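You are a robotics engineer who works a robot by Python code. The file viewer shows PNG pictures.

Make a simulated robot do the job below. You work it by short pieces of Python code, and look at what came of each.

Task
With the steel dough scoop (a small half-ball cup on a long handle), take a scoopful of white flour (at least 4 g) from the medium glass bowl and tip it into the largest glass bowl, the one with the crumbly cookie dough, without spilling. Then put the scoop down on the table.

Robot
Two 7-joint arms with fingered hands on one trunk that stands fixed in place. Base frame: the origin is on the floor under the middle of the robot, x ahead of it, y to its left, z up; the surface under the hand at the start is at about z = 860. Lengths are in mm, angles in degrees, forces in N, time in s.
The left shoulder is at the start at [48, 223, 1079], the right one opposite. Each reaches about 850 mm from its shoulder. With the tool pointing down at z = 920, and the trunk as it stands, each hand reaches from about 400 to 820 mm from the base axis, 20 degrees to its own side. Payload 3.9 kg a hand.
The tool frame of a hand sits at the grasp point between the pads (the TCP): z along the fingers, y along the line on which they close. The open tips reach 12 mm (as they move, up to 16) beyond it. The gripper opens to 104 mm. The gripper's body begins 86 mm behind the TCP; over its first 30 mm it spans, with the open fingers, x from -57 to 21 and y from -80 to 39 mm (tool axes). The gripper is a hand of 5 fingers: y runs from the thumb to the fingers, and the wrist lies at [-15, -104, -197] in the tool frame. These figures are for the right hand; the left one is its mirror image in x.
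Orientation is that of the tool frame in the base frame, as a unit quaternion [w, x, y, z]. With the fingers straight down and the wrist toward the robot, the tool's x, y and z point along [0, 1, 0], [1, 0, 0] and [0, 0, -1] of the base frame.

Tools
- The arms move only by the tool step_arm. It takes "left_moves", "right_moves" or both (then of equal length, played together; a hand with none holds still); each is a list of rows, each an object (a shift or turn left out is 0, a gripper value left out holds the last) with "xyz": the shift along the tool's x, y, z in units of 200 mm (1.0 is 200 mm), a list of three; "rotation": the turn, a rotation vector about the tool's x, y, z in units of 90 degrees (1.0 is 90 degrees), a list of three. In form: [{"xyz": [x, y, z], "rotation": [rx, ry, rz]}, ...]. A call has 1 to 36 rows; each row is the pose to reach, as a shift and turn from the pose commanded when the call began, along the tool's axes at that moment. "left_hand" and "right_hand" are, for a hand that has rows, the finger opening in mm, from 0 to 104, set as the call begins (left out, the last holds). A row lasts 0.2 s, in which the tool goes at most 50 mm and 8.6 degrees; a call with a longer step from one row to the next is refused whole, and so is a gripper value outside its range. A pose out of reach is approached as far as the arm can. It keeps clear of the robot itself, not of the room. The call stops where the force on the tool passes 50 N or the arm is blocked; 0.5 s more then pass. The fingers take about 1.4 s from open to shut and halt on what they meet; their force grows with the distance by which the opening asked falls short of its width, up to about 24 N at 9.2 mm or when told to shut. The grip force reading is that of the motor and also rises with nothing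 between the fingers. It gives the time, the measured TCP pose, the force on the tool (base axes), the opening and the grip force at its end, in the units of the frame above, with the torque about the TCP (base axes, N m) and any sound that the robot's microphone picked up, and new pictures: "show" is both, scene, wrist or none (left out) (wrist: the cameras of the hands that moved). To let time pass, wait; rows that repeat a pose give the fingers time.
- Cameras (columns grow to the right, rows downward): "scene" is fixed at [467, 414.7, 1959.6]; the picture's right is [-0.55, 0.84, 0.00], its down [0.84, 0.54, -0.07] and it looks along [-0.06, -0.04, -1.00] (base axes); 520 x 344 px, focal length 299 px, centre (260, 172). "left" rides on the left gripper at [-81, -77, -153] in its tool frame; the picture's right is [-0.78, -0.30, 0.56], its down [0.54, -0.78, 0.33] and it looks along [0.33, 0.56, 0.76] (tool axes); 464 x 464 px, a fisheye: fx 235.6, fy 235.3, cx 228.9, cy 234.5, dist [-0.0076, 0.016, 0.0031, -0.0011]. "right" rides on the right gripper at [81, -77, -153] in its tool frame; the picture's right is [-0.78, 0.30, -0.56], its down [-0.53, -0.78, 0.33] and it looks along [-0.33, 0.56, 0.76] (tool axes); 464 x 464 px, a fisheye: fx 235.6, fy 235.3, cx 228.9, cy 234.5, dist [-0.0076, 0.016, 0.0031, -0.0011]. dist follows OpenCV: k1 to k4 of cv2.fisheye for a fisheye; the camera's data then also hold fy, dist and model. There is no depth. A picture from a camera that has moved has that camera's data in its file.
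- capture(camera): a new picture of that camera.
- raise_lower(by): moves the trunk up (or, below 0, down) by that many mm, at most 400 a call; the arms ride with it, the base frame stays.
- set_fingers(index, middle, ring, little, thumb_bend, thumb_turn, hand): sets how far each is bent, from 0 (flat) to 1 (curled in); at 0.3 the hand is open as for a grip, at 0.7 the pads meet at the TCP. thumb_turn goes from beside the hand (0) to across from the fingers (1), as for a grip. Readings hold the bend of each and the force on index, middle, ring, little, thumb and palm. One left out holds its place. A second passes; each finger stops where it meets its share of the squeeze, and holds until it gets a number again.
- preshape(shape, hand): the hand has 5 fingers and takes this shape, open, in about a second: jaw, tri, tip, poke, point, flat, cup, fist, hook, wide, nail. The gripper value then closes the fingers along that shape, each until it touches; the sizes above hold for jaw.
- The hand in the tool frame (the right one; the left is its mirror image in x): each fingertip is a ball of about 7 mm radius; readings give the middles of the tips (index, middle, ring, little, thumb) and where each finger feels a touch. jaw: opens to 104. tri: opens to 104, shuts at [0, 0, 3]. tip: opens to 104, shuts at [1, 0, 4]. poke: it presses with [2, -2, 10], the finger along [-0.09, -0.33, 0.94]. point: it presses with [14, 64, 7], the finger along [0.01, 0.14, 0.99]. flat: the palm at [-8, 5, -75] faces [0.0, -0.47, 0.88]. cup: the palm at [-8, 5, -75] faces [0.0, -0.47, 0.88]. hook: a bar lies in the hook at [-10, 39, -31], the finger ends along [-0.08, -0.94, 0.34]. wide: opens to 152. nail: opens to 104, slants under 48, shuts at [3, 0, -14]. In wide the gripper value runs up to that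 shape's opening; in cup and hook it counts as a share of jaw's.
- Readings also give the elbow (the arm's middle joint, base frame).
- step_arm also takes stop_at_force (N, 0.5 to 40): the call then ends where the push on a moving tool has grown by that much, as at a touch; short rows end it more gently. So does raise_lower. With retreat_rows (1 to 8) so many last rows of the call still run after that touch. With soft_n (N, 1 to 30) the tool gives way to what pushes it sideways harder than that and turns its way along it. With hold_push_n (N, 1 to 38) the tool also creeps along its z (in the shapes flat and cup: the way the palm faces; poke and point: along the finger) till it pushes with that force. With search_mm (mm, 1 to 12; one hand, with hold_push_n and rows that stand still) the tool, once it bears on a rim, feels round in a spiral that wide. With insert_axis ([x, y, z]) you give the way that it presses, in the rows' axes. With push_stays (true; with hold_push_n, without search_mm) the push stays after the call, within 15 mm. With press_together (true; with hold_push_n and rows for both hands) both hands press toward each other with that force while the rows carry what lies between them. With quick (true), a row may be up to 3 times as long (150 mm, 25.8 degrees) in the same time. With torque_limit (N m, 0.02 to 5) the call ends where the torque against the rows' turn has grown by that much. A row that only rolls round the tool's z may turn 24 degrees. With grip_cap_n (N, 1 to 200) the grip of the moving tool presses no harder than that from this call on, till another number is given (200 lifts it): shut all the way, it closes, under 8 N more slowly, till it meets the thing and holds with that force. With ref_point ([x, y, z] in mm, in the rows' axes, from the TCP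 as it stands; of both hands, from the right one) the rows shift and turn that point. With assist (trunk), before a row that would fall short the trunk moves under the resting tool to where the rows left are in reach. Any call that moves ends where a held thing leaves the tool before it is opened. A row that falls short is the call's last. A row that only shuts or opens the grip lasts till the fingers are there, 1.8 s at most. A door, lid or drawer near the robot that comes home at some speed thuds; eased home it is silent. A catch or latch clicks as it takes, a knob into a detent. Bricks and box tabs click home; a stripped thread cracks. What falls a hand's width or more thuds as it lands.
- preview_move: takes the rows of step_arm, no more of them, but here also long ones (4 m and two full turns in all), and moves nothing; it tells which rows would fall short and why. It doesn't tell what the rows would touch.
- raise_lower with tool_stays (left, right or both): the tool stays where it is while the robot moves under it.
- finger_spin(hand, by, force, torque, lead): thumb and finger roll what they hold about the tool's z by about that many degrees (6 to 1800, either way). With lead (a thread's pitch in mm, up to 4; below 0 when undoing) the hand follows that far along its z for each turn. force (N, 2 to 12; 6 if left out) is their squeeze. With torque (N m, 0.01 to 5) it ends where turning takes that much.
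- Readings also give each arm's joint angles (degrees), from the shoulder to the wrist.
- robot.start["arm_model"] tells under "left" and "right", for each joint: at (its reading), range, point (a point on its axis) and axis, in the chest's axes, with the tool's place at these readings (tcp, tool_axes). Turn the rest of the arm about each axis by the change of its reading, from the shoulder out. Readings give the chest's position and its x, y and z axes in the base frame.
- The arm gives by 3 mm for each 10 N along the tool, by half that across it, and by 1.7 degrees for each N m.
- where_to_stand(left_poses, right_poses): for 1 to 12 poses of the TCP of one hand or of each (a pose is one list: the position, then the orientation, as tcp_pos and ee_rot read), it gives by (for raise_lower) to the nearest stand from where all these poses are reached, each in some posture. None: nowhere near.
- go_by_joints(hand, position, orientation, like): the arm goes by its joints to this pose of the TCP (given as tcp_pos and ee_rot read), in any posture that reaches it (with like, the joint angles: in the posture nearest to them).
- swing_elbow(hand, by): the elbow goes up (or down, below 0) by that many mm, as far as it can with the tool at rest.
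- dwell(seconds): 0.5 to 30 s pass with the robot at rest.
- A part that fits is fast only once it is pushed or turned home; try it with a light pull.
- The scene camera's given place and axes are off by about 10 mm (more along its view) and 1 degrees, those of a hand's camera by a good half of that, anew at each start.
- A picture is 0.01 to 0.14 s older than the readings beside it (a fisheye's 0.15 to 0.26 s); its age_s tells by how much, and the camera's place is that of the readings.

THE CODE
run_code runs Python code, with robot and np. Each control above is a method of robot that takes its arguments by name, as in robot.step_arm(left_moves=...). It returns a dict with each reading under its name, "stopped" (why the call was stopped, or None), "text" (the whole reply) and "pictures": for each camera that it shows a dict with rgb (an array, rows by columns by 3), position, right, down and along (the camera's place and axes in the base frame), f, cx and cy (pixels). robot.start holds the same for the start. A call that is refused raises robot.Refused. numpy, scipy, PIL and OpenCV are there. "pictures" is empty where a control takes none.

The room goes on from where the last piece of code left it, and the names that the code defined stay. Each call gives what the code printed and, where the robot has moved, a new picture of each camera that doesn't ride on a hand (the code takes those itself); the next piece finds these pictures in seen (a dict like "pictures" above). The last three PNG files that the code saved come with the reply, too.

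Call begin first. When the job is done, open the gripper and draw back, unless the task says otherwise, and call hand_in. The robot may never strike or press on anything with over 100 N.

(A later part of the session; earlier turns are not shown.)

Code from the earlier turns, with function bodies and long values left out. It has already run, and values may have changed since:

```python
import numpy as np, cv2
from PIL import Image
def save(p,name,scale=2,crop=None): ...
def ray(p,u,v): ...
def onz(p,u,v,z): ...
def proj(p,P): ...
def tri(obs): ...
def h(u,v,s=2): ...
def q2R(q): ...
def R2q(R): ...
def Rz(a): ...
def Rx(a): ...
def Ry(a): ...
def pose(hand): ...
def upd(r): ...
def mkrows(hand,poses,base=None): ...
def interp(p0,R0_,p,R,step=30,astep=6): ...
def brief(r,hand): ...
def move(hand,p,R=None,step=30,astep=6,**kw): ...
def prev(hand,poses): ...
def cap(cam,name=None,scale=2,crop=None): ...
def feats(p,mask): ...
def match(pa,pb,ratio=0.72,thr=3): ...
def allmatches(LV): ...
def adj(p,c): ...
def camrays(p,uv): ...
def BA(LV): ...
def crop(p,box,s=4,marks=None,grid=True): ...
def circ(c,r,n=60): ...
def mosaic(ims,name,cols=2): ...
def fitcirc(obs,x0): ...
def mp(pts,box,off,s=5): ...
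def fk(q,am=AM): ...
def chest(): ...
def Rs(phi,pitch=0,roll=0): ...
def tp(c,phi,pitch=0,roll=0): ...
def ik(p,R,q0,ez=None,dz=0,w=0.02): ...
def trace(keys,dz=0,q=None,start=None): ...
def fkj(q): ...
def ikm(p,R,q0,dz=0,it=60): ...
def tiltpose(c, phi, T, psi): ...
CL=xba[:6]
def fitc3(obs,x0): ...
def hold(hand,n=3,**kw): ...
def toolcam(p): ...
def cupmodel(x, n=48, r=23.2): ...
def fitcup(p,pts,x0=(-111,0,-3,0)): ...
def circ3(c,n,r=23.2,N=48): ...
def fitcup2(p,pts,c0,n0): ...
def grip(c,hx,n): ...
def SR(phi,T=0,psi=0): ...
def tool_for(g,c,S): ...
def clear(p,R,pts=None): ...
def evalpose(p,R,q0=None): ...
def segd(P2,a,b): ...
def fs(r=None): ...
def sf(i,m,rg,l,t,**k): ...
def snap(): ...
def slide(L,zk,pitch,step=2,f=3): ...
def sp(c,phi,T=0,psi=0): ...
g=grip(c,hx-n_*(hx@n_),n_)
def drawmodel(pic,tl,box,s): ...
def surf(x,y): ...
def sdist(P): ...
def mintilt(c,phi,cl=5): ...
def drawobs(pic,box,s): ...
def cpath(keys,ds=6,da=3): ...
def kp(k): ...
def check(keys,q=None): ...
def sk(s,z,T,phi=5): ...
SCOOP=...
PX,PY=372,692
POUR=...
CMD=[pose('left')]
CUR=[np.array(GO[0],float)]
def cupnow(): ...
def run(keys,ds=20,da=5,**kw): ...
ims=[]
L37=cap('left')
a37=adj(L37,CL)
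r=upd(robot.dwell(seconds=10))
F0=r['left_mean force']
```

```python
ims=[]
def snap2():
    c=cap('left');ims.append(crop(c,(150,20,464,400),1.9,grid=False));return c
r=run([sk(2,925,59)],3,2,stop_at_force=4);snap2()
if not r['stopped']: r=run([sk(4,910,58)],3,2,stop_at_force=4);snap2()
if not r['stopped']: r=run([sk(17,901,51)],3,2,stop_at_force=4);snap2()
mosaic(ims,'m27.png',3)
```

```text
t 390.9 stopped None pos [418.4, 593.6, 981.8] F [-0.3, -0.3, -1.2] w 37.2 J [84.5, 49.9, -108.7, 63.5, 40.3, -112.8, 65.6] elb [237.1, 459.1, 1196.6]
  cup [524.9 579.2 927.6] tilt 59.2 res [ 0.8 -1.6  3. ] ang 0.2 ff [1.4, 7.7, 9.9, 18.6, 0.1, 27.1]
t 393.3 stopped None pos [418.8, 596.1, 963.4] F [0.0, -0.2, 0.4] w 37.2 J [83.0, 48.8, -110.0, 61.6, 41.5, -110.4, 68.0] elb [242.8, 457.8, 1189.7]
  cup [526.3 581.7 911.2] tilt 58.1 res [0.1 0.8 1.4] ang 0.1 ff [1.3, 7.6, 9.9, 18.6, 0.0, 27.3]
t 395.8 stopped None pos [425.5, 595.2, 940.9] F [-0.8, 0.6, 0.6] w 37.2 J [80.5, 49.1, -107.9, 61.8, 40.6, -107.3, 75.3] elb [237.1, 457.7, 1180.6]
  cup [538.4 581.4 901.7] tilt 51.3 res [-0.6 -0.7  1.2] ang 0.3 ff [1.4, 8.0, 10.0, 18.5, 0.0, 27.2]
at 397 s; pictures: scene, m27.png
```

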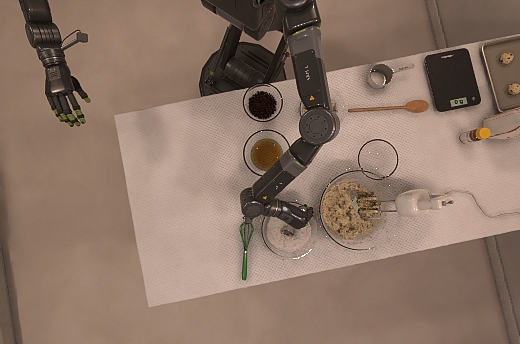

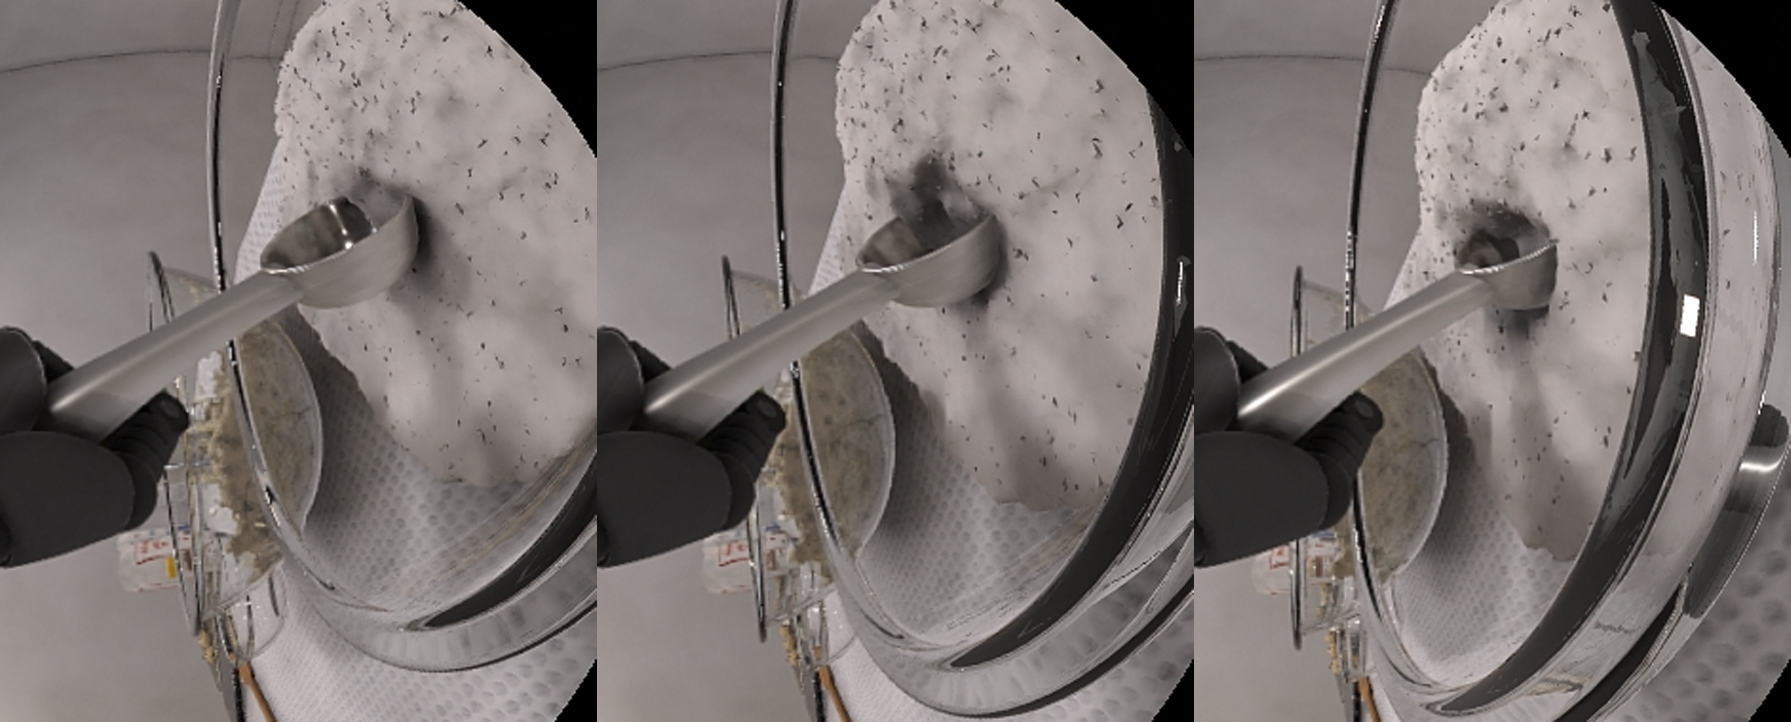

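```python
ims=[]
for k in (sk(28,901,45),sk(37,905,41),sk(41,914,34),sk(42,925,29),sk(41,940,23),sk(38,958,16)):
    r=run([k],3,2,stop_at_force=4);snap2()
    if r['stopped']: break
mosaic(ims,'m28.png',3)
```

```text
t 401.1 stopped None pos [434.1, 596.2, 927.2] F [-2.0, -1.0, 0.8] w 37.2 J [79.1, 49.5, -106.5, 62.5, 39.6, -105.3, 81.1] elb [237.6, 460.8, 1177.7]
  cup [550.6 583.  899.9] tilt 45.2 res [ 0.4 -0.4 -0.6] ang 0.3 ff [1.3, 5.8, 7.9, 13.3, 0.0, 18.2]
t 403.1 stopped None pos [441.1, 597.7, 923.8] F [-1.7, -0.6, -1.0] w 37.2 J [78.6, 49.9, -105.6, 63.0, 38.5, -103.7, 84.5] elb [233.1, 461.9, 1173.0]
  cup [559.1 583.9 904.6] tilt 41.2 res [0.  0.5 0. ] ang 0.3 ff [1.5, 6.7, 10.2, 21.4, 0.0, 27.7]
t 405.1 stopped None pos [443.5, 597.2, 920.6] F [-1.5, -0.3, -1.2] w 37.2 J [77.8, 52.3, -104.1, 67.4, 36.7, -102.7, 91.8] elb [223.4, 472.0, 1171.8]
  cup [563.  583.6 915.9] tilt 34.1 res [-0.1 -0.2  2.2] ang 0.2 ff [1.7, 6.6, 10.0, 21.3, 0.0, 27.7]
t 407.1 stopped None pos [444.0, 597.6, 920.5] F [-0.7, -1.2, -2.1] w 37.2 J [77.5, 54.6, -103.2, 71.2, 35.0, -102.1, 96.8] elb [210.9, 481.3, 1175.8]
  cup [563.4 583.6 926. ] tilt 29.2 res [-0.7  0.1  1.4] ang 0.4 ff [1.6, 6.5, 10.0, 21.4, 0.0, 27.7]
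t 409.4 stopped None pos [446.4, 598.4, 921.2] F [0.9, 0.4, -0.1] w 37.2 J [78.2, 56.5, -103.9, 74.4, 34.4, -101.0, 102.8] elb [205.5, 486.3, 1180.3]
  cup [564.8 585.1 938.3] tilt 23.5 res [ 1.5  0.8 -0.6] ang 0.5 ff [1.8, 6.4, 10.0, 21.3, 0.1, 27.8]
t 412.2 stopped None pos [446.6, 596.2, 925.6] F [0.4, -0.4, -1.4] w 37.2 J [77.7, 59.5, -102.6, 79.7, 31.9, -100.7, 109.7] elb [190.9, 495.3, 1182.3]
  cup [561.8 582.3 957.6] tilt 16.1 res [ 1.6 -1.4 -0.2] ang 0.2 ff [1.7, 6.4, 10.0, 21.4, 0.0, 27.8]
at 413 s; pictures: scene, m28.png
```

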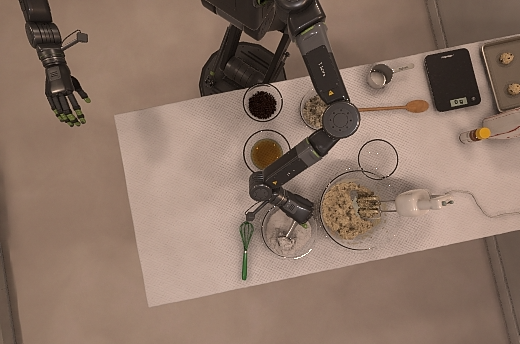

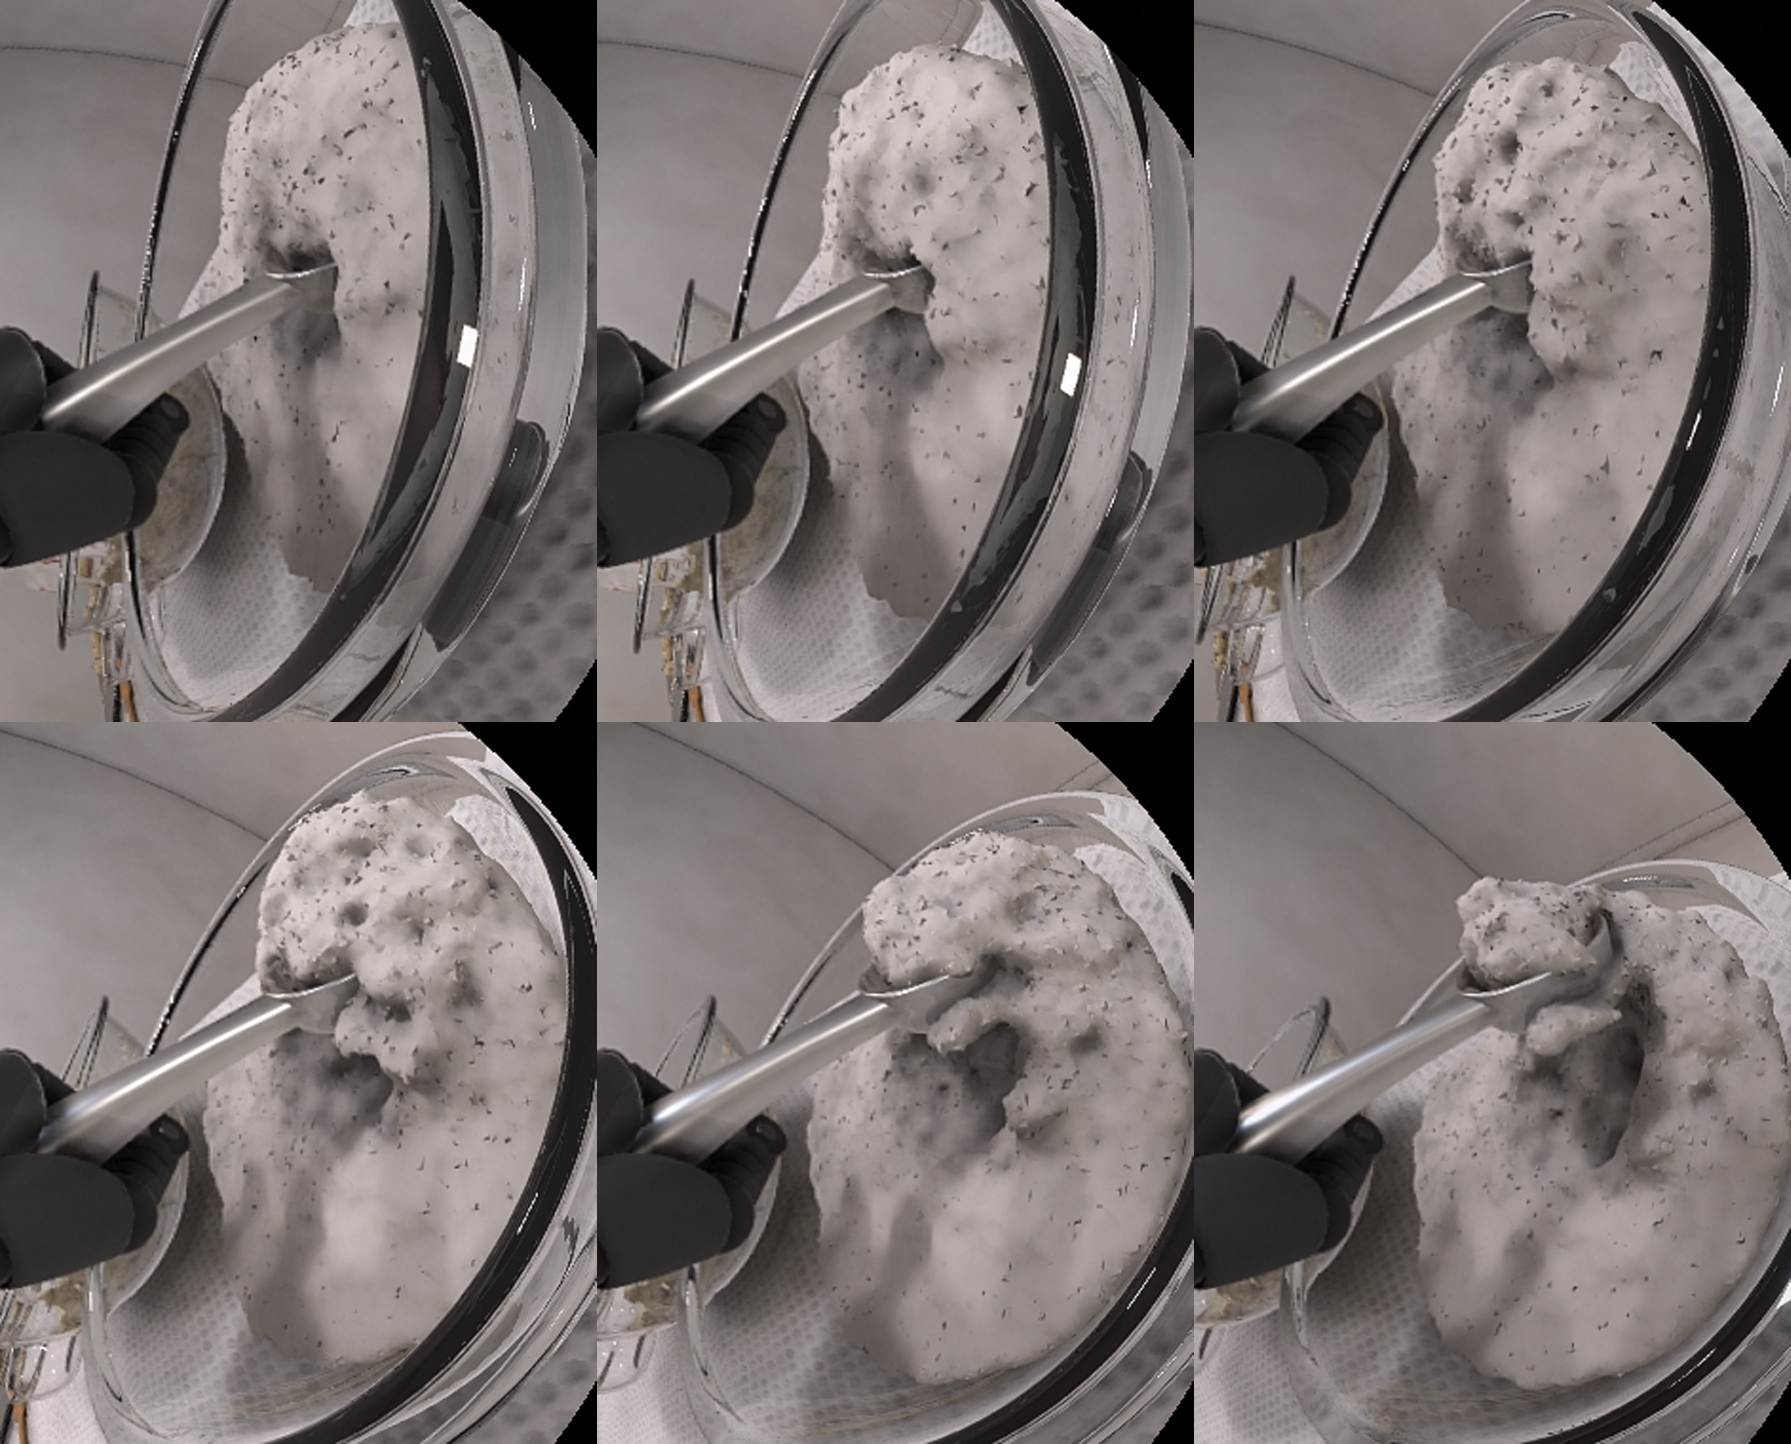

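```python
ims=[]
r=run([sk(32,985,8),sk(22,1005,3)],3,2,stop_at_force=4)
upd(robot.dwell(seconds=2))
L39=cap('left','l39.png')
Image.fromarray(crop(L39,(260,80,400,210),7)).save('m29.png')
print(clear(*kp(CUR[0])))
```

```text
t 420.0 stopped None pos [440.8, 597.0, 949.3] F [0.0, -0.8, -1.7] w 37.2 J [77.4, 66.3, -100.2, 90.4, 26.5, -100.9, 121.2] elb [154.4, 515.1, 1193.2]
  cup [ 545.8  582.3 1006.2] tilt 3.0 res [ 1.6 -0.1  1.2] ang 0.1 ff [1.8, 6.4, 10.0, 21.5, 0.1, 28.0]
14.577143327103329
at 422 s; pictures: scene, l39.png, m29.png
```

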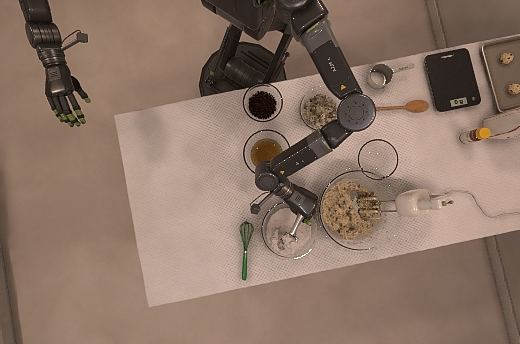

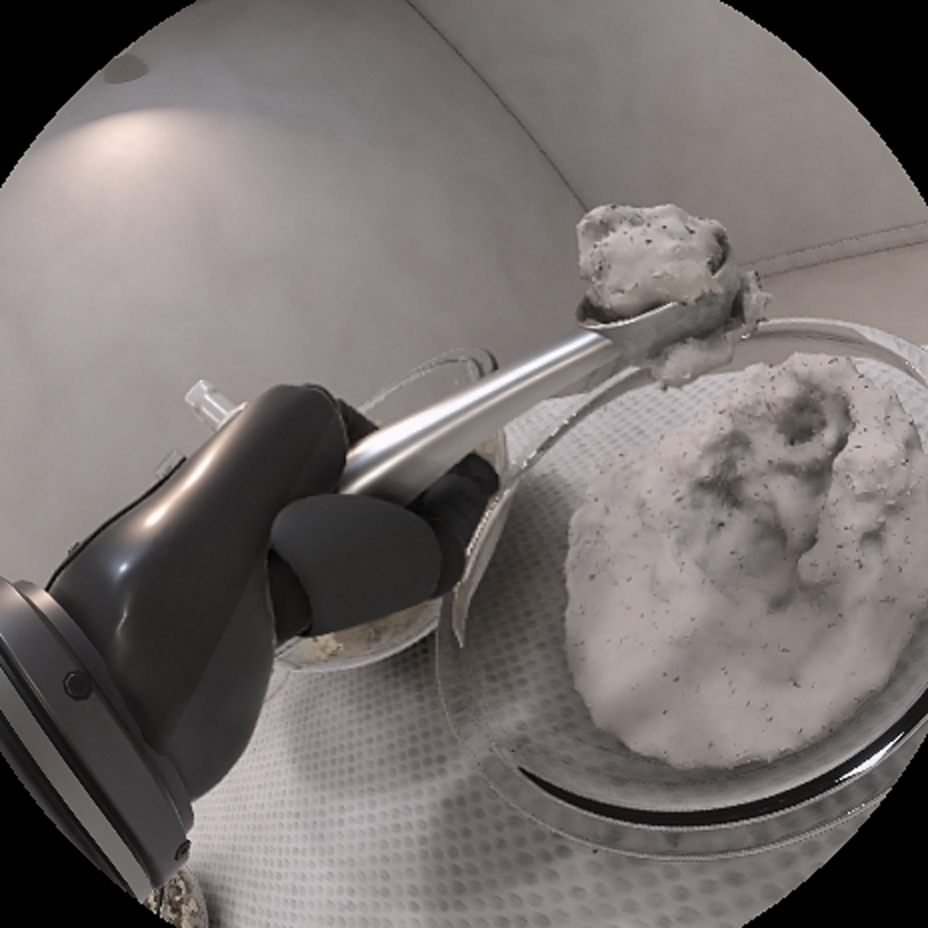

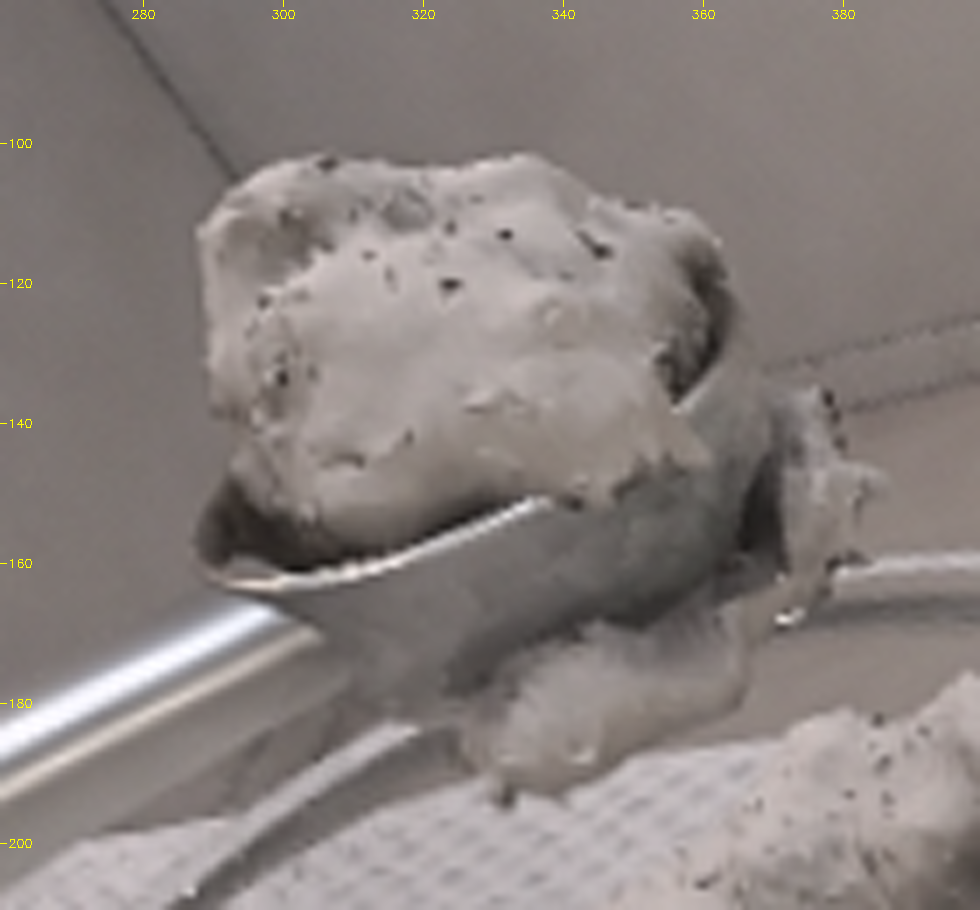

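```python
k0=np.array(sk(15,1014,2));run([k0],3,2)
ks=[]
for i in range(4): ks+=[k0+[0,0,12,0,0,0],k0]
for i in range(3): ks+=[k0+[5,-4,0,0,0,0],k0+[-4,3,3,0,0,0]]
ks+=[k0,k0]
print(min(clear(*kp(k)) for k in ks))
run(ks,50,5)
upd(robot.dwell(seconds=2))
L40=cap('left')
mosaic([crop(x,(260,80,400,210),6) for x in (L39,L40)],'m30.png');save(L40,'l40.png')
```

```text
t 423.6 stopped None pos [433.3, 595.8, 956.3] F [0.1, 0.2, -1.1] w 37.2 J [77.7, 67.9, -99.8, 93.1, 25.8, -101.9, 121.8] elb [150.8, 520.6, 1193.4]
  cup [ 537.3  580.6 1015. ] tilt 2.0 res [ 0.1 -0.7  1. ] ang 0.2 ff [1.7, 6.4, 9.9, 21.3, 0.1, 27.8]
18.909289566875003
t 427.1 stopped None pos [434.2, 596.0, 956.5] F [-0.3, -0.3, -0.4] w 37.2 J [79.2, 68.0, -101.2, 93.6, 26.4, -102.0, 122.1] elb [150.9, 518.8, 1191.4]
  cup [ 538.2  580.8 1015.2] tilt 2.0 res [ 1.  -0.5  1.2] ang 0.2 ff [1.8, 6.4, 9.9, 21.4, 0.0, 27.9]
at 429 s; pictures: scene, m30.png, l40.png
```

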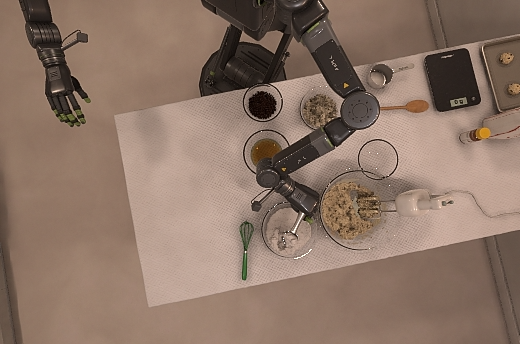

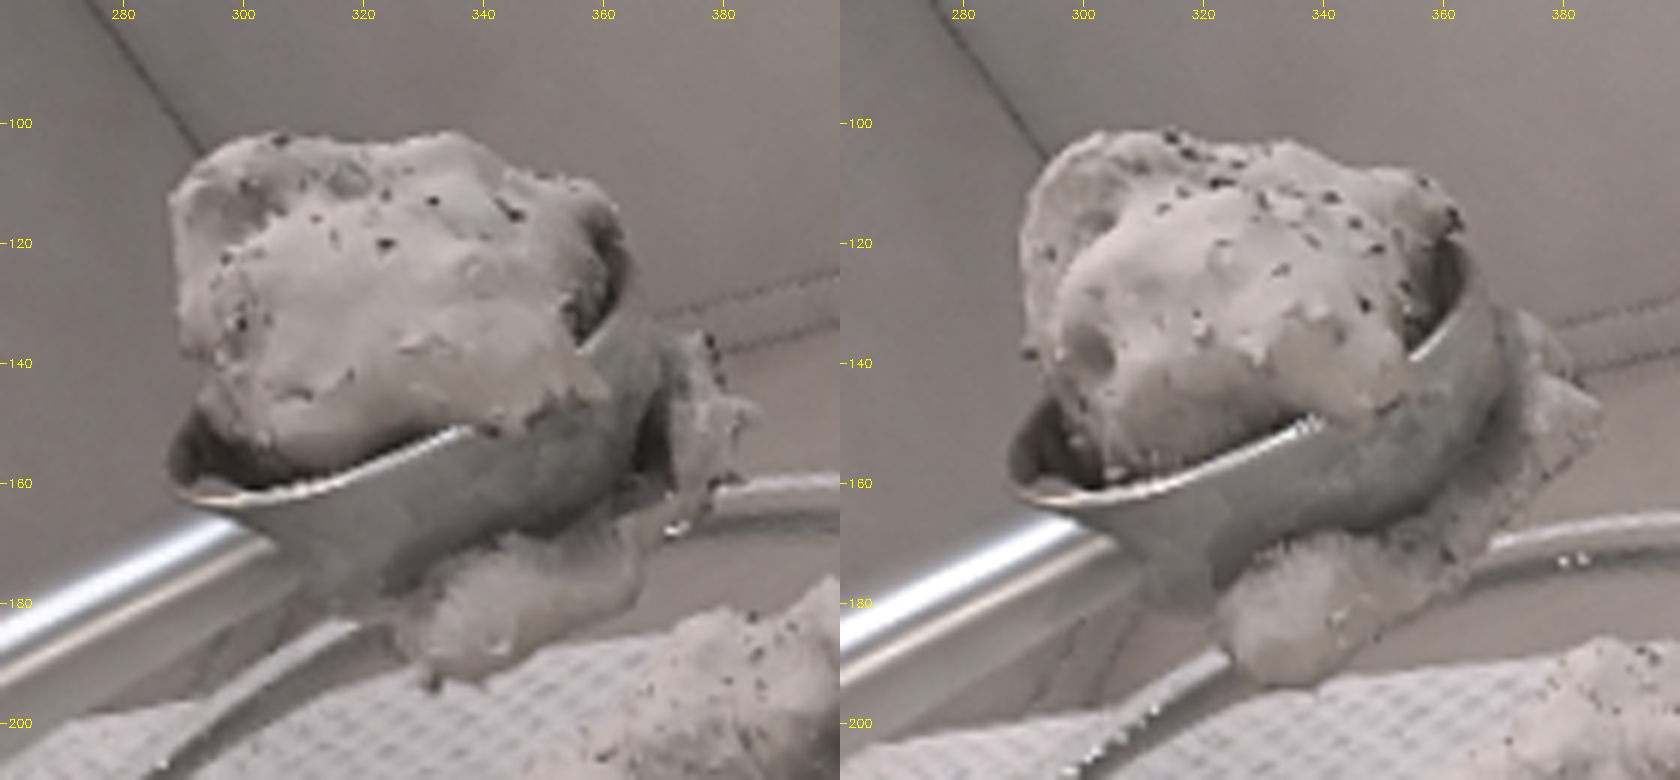

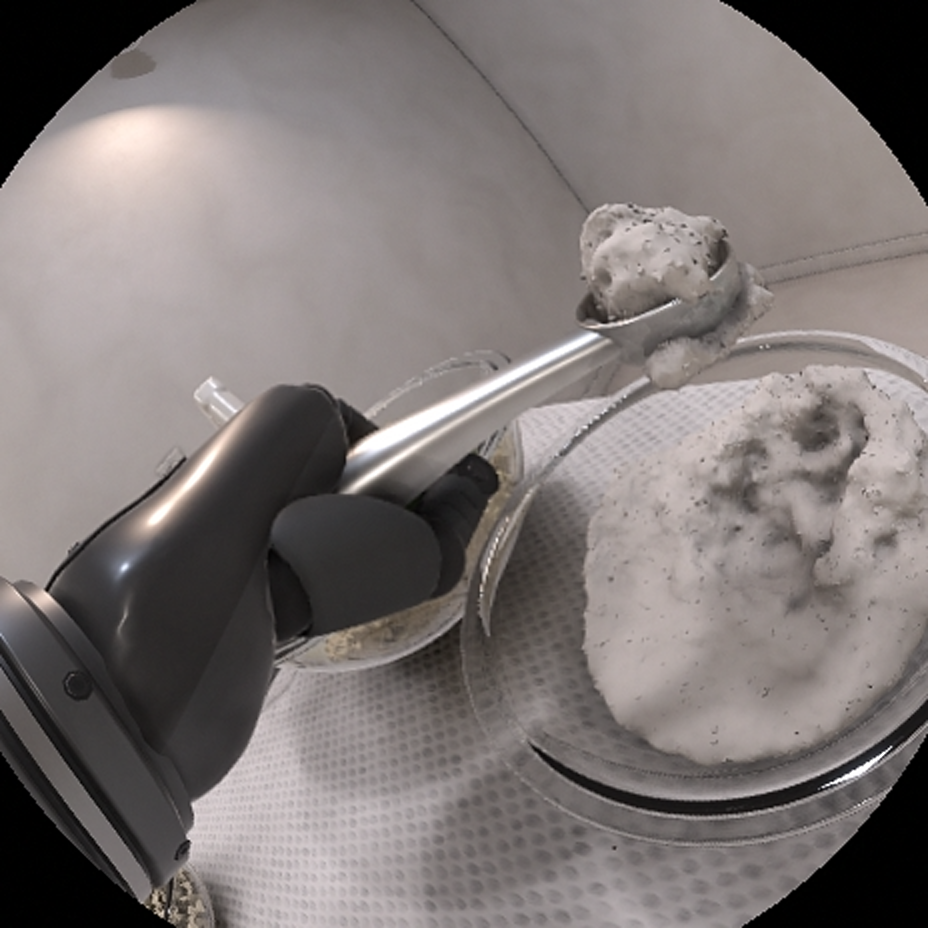

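```python
K=[[527,580,1038,5,0,0],[446,641,1040,3,0,0],[PX,PY,1040,0,0,10]]
prev('left',[kp(k) for k in K+POUR[3:]])
run(K[:1],4,2)
run(K[1:],6,2)
L41=cap('left','l41.png')
```

```text
every row is in reach
left fingertips at the last pose, as now bent (base frame): [[433.0, 685.0, 1075.0], [446.0, 682.0, 1081.0], [456.0, 677.0, 1092.0], [466.0, 674.0, 1100.0], [433.0, 722.0, 1038.0]]
t 430.8 stopped None pos [425.1, 595.5, 977.7] F [0.2, -0.3, -1.0] w 37.2 J [80.5, 70.9, -99.7, 97.8, 25.8, -104.0, 122.0] elb [138.7, 526.0, 1200.0]
  cup [ 526.9  580.7 1040.1] tilt 0.2 res [0.  0.6 2. ] ang 0.2 ff [1.7, 6.4, 9.9, 21.4, 0.0, 27.8]
t 438.3 stopped None pos [273.4, 714.3, 978.6] F [-0.3, 0.2, -1.8] w 37.2 J [76.1, 103.4, -101.5, 109.9, 16.1, -79.6, 116.9] elb [-41.6, 548.2, 1234.6]
  cup [ 373.6  690.5 1040.8] tilt 0.1 res [ 1.6 -1.4  0.9] ang 0.1 ff [1.7, 6.4, 9.8, 21.3, 0.0, 27.9]
at 438 s; pictures: scene, l41.png
```

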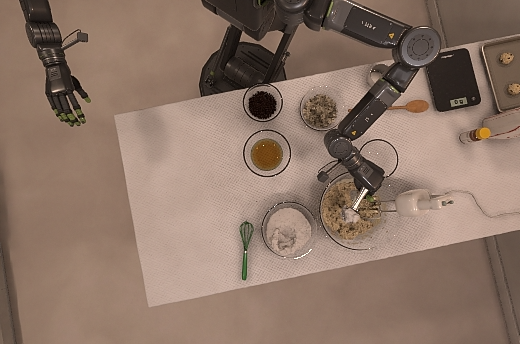

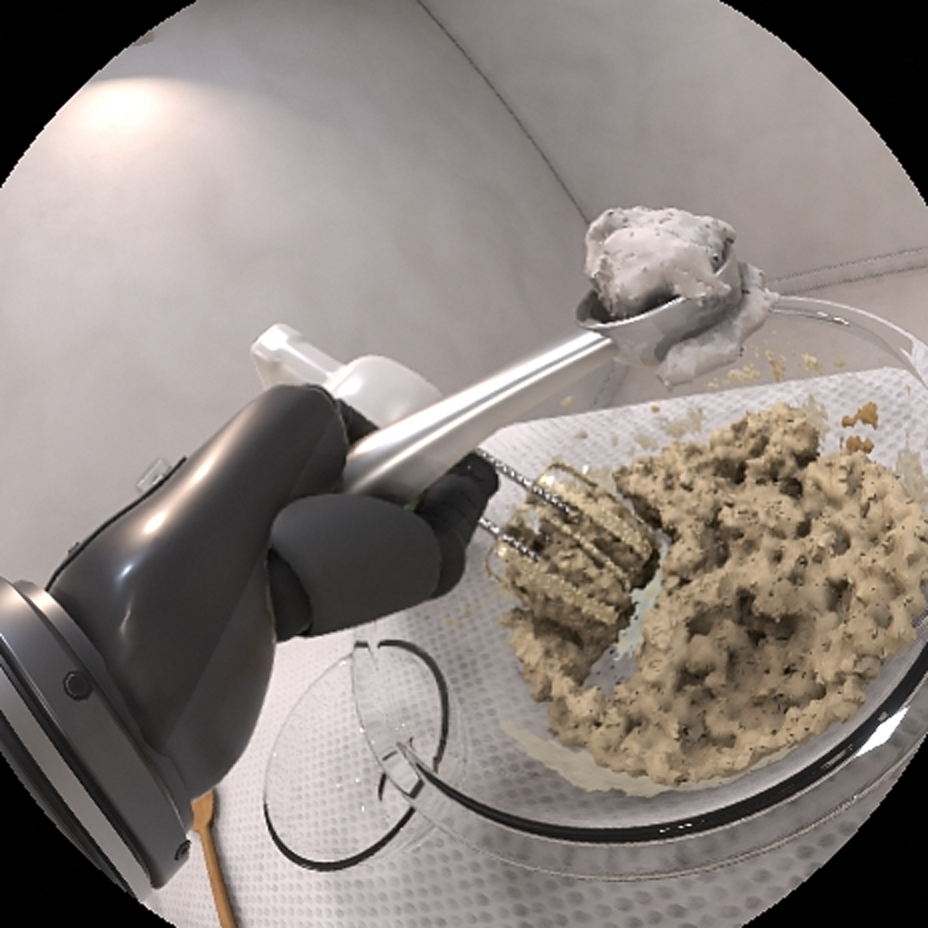

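```python
ims=[]
def snap3():
    c=cap('left');ims.append(crop(c,(170,0,464,300),2,grid=False));return c
for k in POUR[3:]:
    r=run([k],6,3,stop_at_force=6);snap3()
    if r['stopped']: break
upd(robot.dwell(seconds=2));L42=snap3()
mosaic(ims,'m31.png',3)
```

```text
t 440.5 stopped None pos [256.3, 720.4, 999.6] F [0.3, 0.1, -1.8] w 37.2 J [75.4, 102.0, -91.1, 105.3, 29.8, -84.5, 82.5] elb [-33.2, 547.6, 1233.5]
  cup [ 371.6  691.2 1017.9] tilt 25.0 res [-0.4 -0.9 -0.3] ang 0.1 ff [1.8, 6.4, 9.7, 21.3, 0.0, 28.0]
t 442.9 stopped None pos [274.7, 757.7, 1017.0] F [0.2, 0.1, -0.9] w 37.2 J [73.9, 97.4, -83.7, 92.3, 36.8, -78.1, 41.1] elb [-4.4, 549.6, 1229.8]
  cup [372.4 692.3 991.2] tilt 50.1 res [ 0.4  0.4 -0.9] ang 0.2 ff [1.9, 6.3, 9.6, 21.3, 0.0, 28.1]
t 447.1 stopped None pos [333.5, 783.8, 1047.1] F [0.3, -0.8, -1.9] w 37.2 J [74.6, 84.6, -78.8, 77.6, 33.1, -78.9, -1.4] elb [60.3, 546.0, 1211.4]
  cup [374.7 693.8 978.6] tilt 79.8 res [2.8 2.1 0.3] ang 0.2 ff [1.9, 6.2, 9.5, 21.4, 0.0, 28.5]
t 451.3 stopped None pos [386.9, 772.0, 1069.1] F [0.0, -0.3, -0.1] w 37.2 J [79.5, 75.5, -86.1, 73.0, 24.2, -81.5, -23.7] elb [115.6, 534.7, 1203.2]
  cup [373.  691.9 980.4] tilt 104.9 res [ 0.7 -0.3  0.6] ang 0.3 ff [2.1, 6.1, 9.4, 21.3, 0.1, 28.8]
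t 454.7 stopped None pos [426.6, 736.9, 1090.1] F [1.1, 0.1, -1.7] w 37.2 J [77.8, 69.9, -92.5, 75.9, 8.2, -86.9, -33.3] elb [139.0, 525.5, 1191.4]
  cup [372.5 691.3 992.7] tilt 129.9 res [ 0.2 -0.2  2.7] ang 0.4 ff [2.0, 6.1, 9.4, 21.3, 0.1, 29.1]
at 457 s; pictures: scene, m31.png
```

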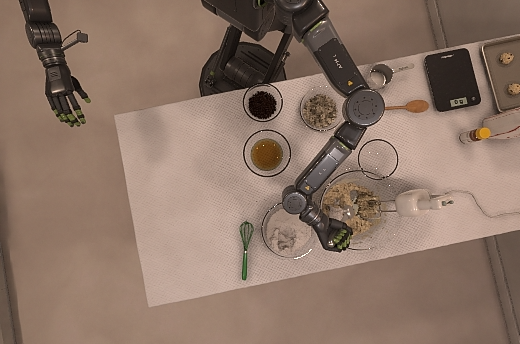

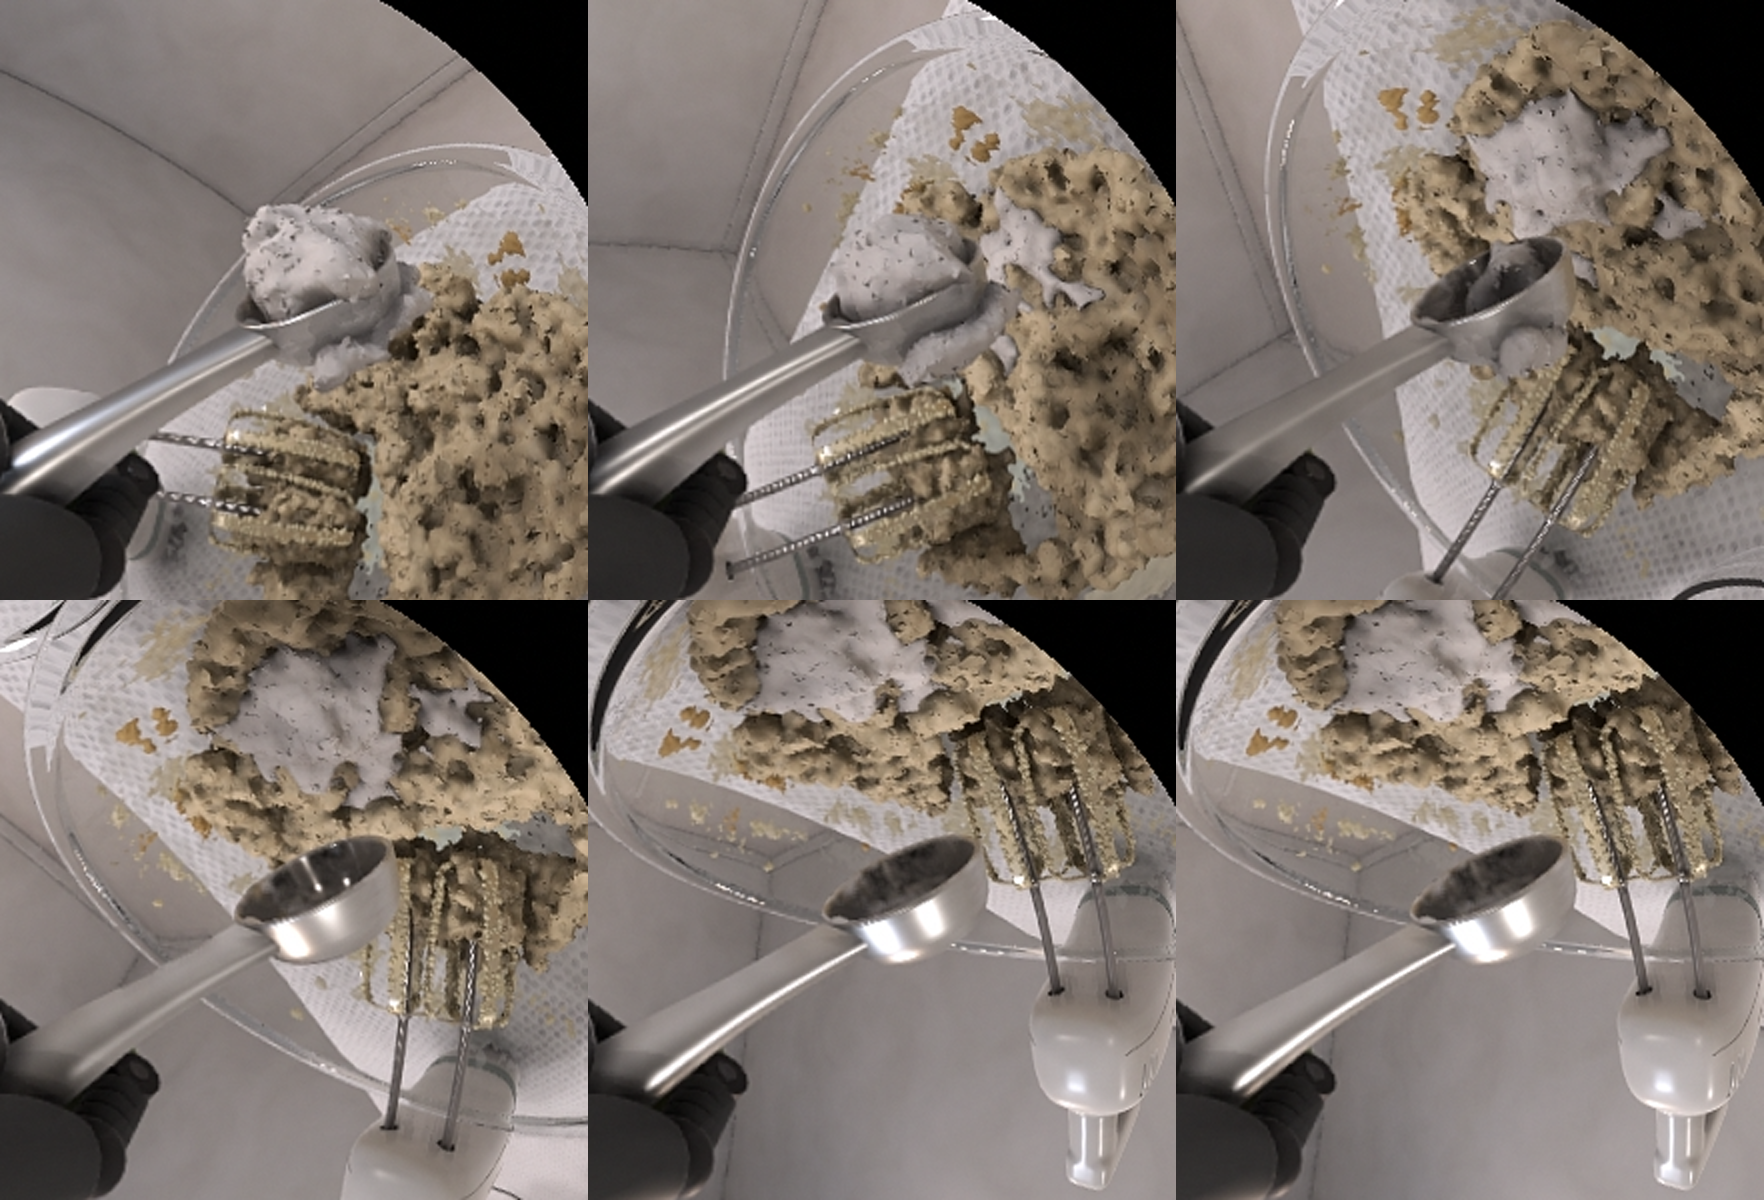

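```python
back=POUR[::-1]
run(back[1:5],10,4);L43=cap('left','l43.png')
run([POUR[2],[446,641,1050,3,0,0],[520,560,1080,-10,0,0]],12,4)
L44=cap('left','l44.png')
```

```text
t 464.0 stopped None pos [256.8, 720.5, 1000.8] F [-0.1, 0.4, -1.5] w 37.2 J [71.9, 102.3, -87.7, 105.4, 30.6, -84.2, 82.8] elb [-34.4, 548.6, 1234.5]
  cup [ 372.2  691.7 1019.1] tilt 24.9 res [ 0.1 -0.8  0.9] ang 0.3 ff [1.8, 6.6, 9.4, 21.1, 0.0, 27.7]
t 470.3 stopped None pos [425.7, 600.9, 1017.2] F [0.1, 0.2, -0.7] w 37.2 J [76.8, 81.4, -90.6, 108.0, 18.9, -93.4, 109.6] elb [82.3, 543.7, 1209.9]
  cup [ 520.3  560.2 1079.5] tilt 0.4 res [ 0.3  0.1 -0.5] ang 0.4 ff [1.7, 6.6, 9.4, 21.0, 0.1, 27.4]
at 470 s; pictures: scene, l43.png, l44.png
```

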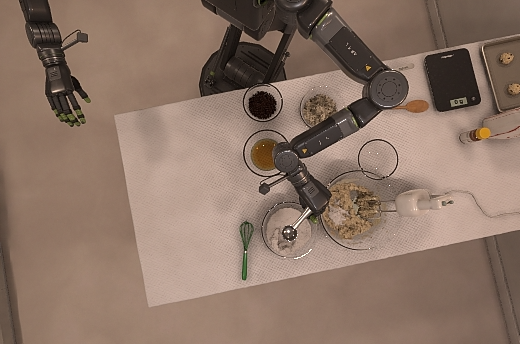

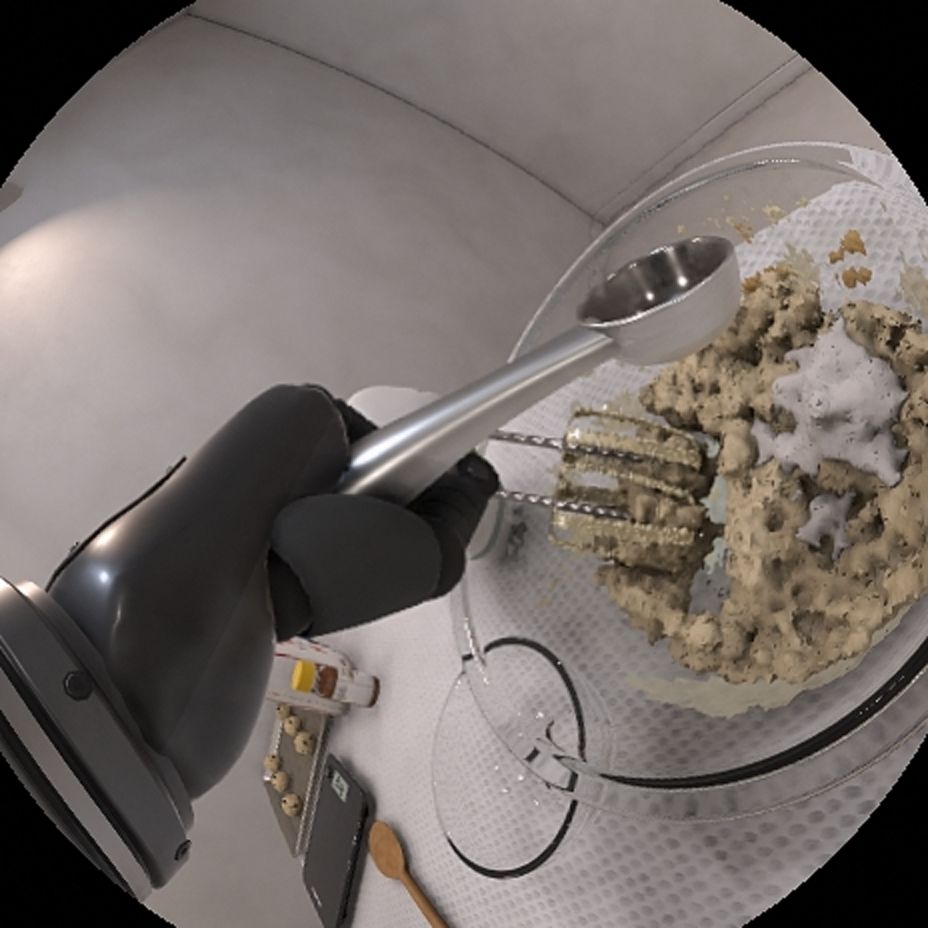

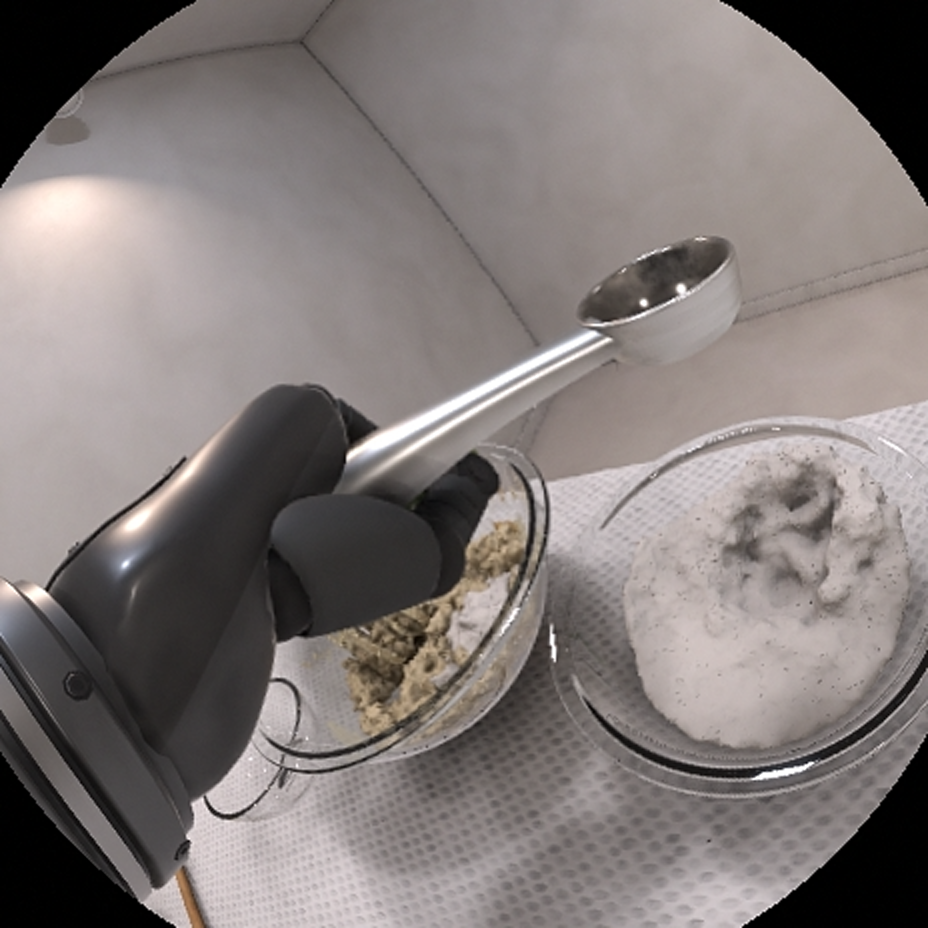

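```python
a43=adj(L43,CL)
poly=[(838,322),(875,358),(905,388),(895,430),(905,470),(890,485),(855,462),(825,457),(810,473),(760,462),(755,422),(778,405),(775,380),(800,350)]
P=np.array([onz(a43,*h(*a),918) for a in poly]);print('patch centre',P.mean(0),'area cm2',cv2.contourArea(P[:,:2].astype(np.float32))/100)
q=toolcam(L40);dist=np.linalg.norm(g[0]-q['position'])
def ang(a,b): return np.arccos(ray(q,*a)@ray(q,*b))*dist
wid=ang((291,130),(361,118));hei=ang((328,141),(316,103));print('heap width',wid,'height',hei,'ml',2/3*np.pi*(wid/2)**2*((hei-2)+14)/1000)
RET=[[560,350,1090,-50,0,0],[540,160,1060,-110,0,0]]
prev('left',[kp(k) for k in RET]+[(np.array([575,185,950.]),Rs(232,22)),(np.array([575,185,875.]),Rs(232,22)),(np.array([575,185,875.]),Rs(232,-4))])
run(RET,20,5)
move('left',[575,185,940],Rs(232,22),step=15,astep=4)
L45=cap('left','l45.png')
```

```text
patch centre [385.509 685.09  918.   ] area cm2 30.101834106566386
heap width 37.63125595460554 height 20.77324619435973 ml 24.300516768655406
every row is in reach
left fingertips at the last pose, as now bent (base frame): [[565.0, 189.0, 932.0], [577.0, 198.0, 935.0], [582.0, 212.0, 939.0], [590.0, 223.0, 941.0], [583.0, 144.0, 912.0]]
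t 475.4 stopped None pos [599.4, 244.5, 999.4] F [-0.3, 0.6, -0.6] w 37.2 J [93.6, 59.4, -111.8, 95.2, 34.5, -8.5, 61.6] elb [197.5, 494.8, 1223.4]
  cup [ 542.4  158.5 1061.3] tilt 0.2 res [ 2.8 -1.6  1.7] ang 0.3 ff [1.7, 6.5, 9.1, 20.8, 0.0, 26.5]
t 478.7 stopped None pos [575.0, 185.9, 940.3] F [-0.2, -0.4, -1.3] w 37.2 J [104.5, 36.6, -127.1, 96.5, 50.4, -37.4, 42.6] elb [281.1, 405.2, 1274.3]
 err [0.  0.9 0.3] 0.4
at 479 s; pictures: scene, l45.png
```

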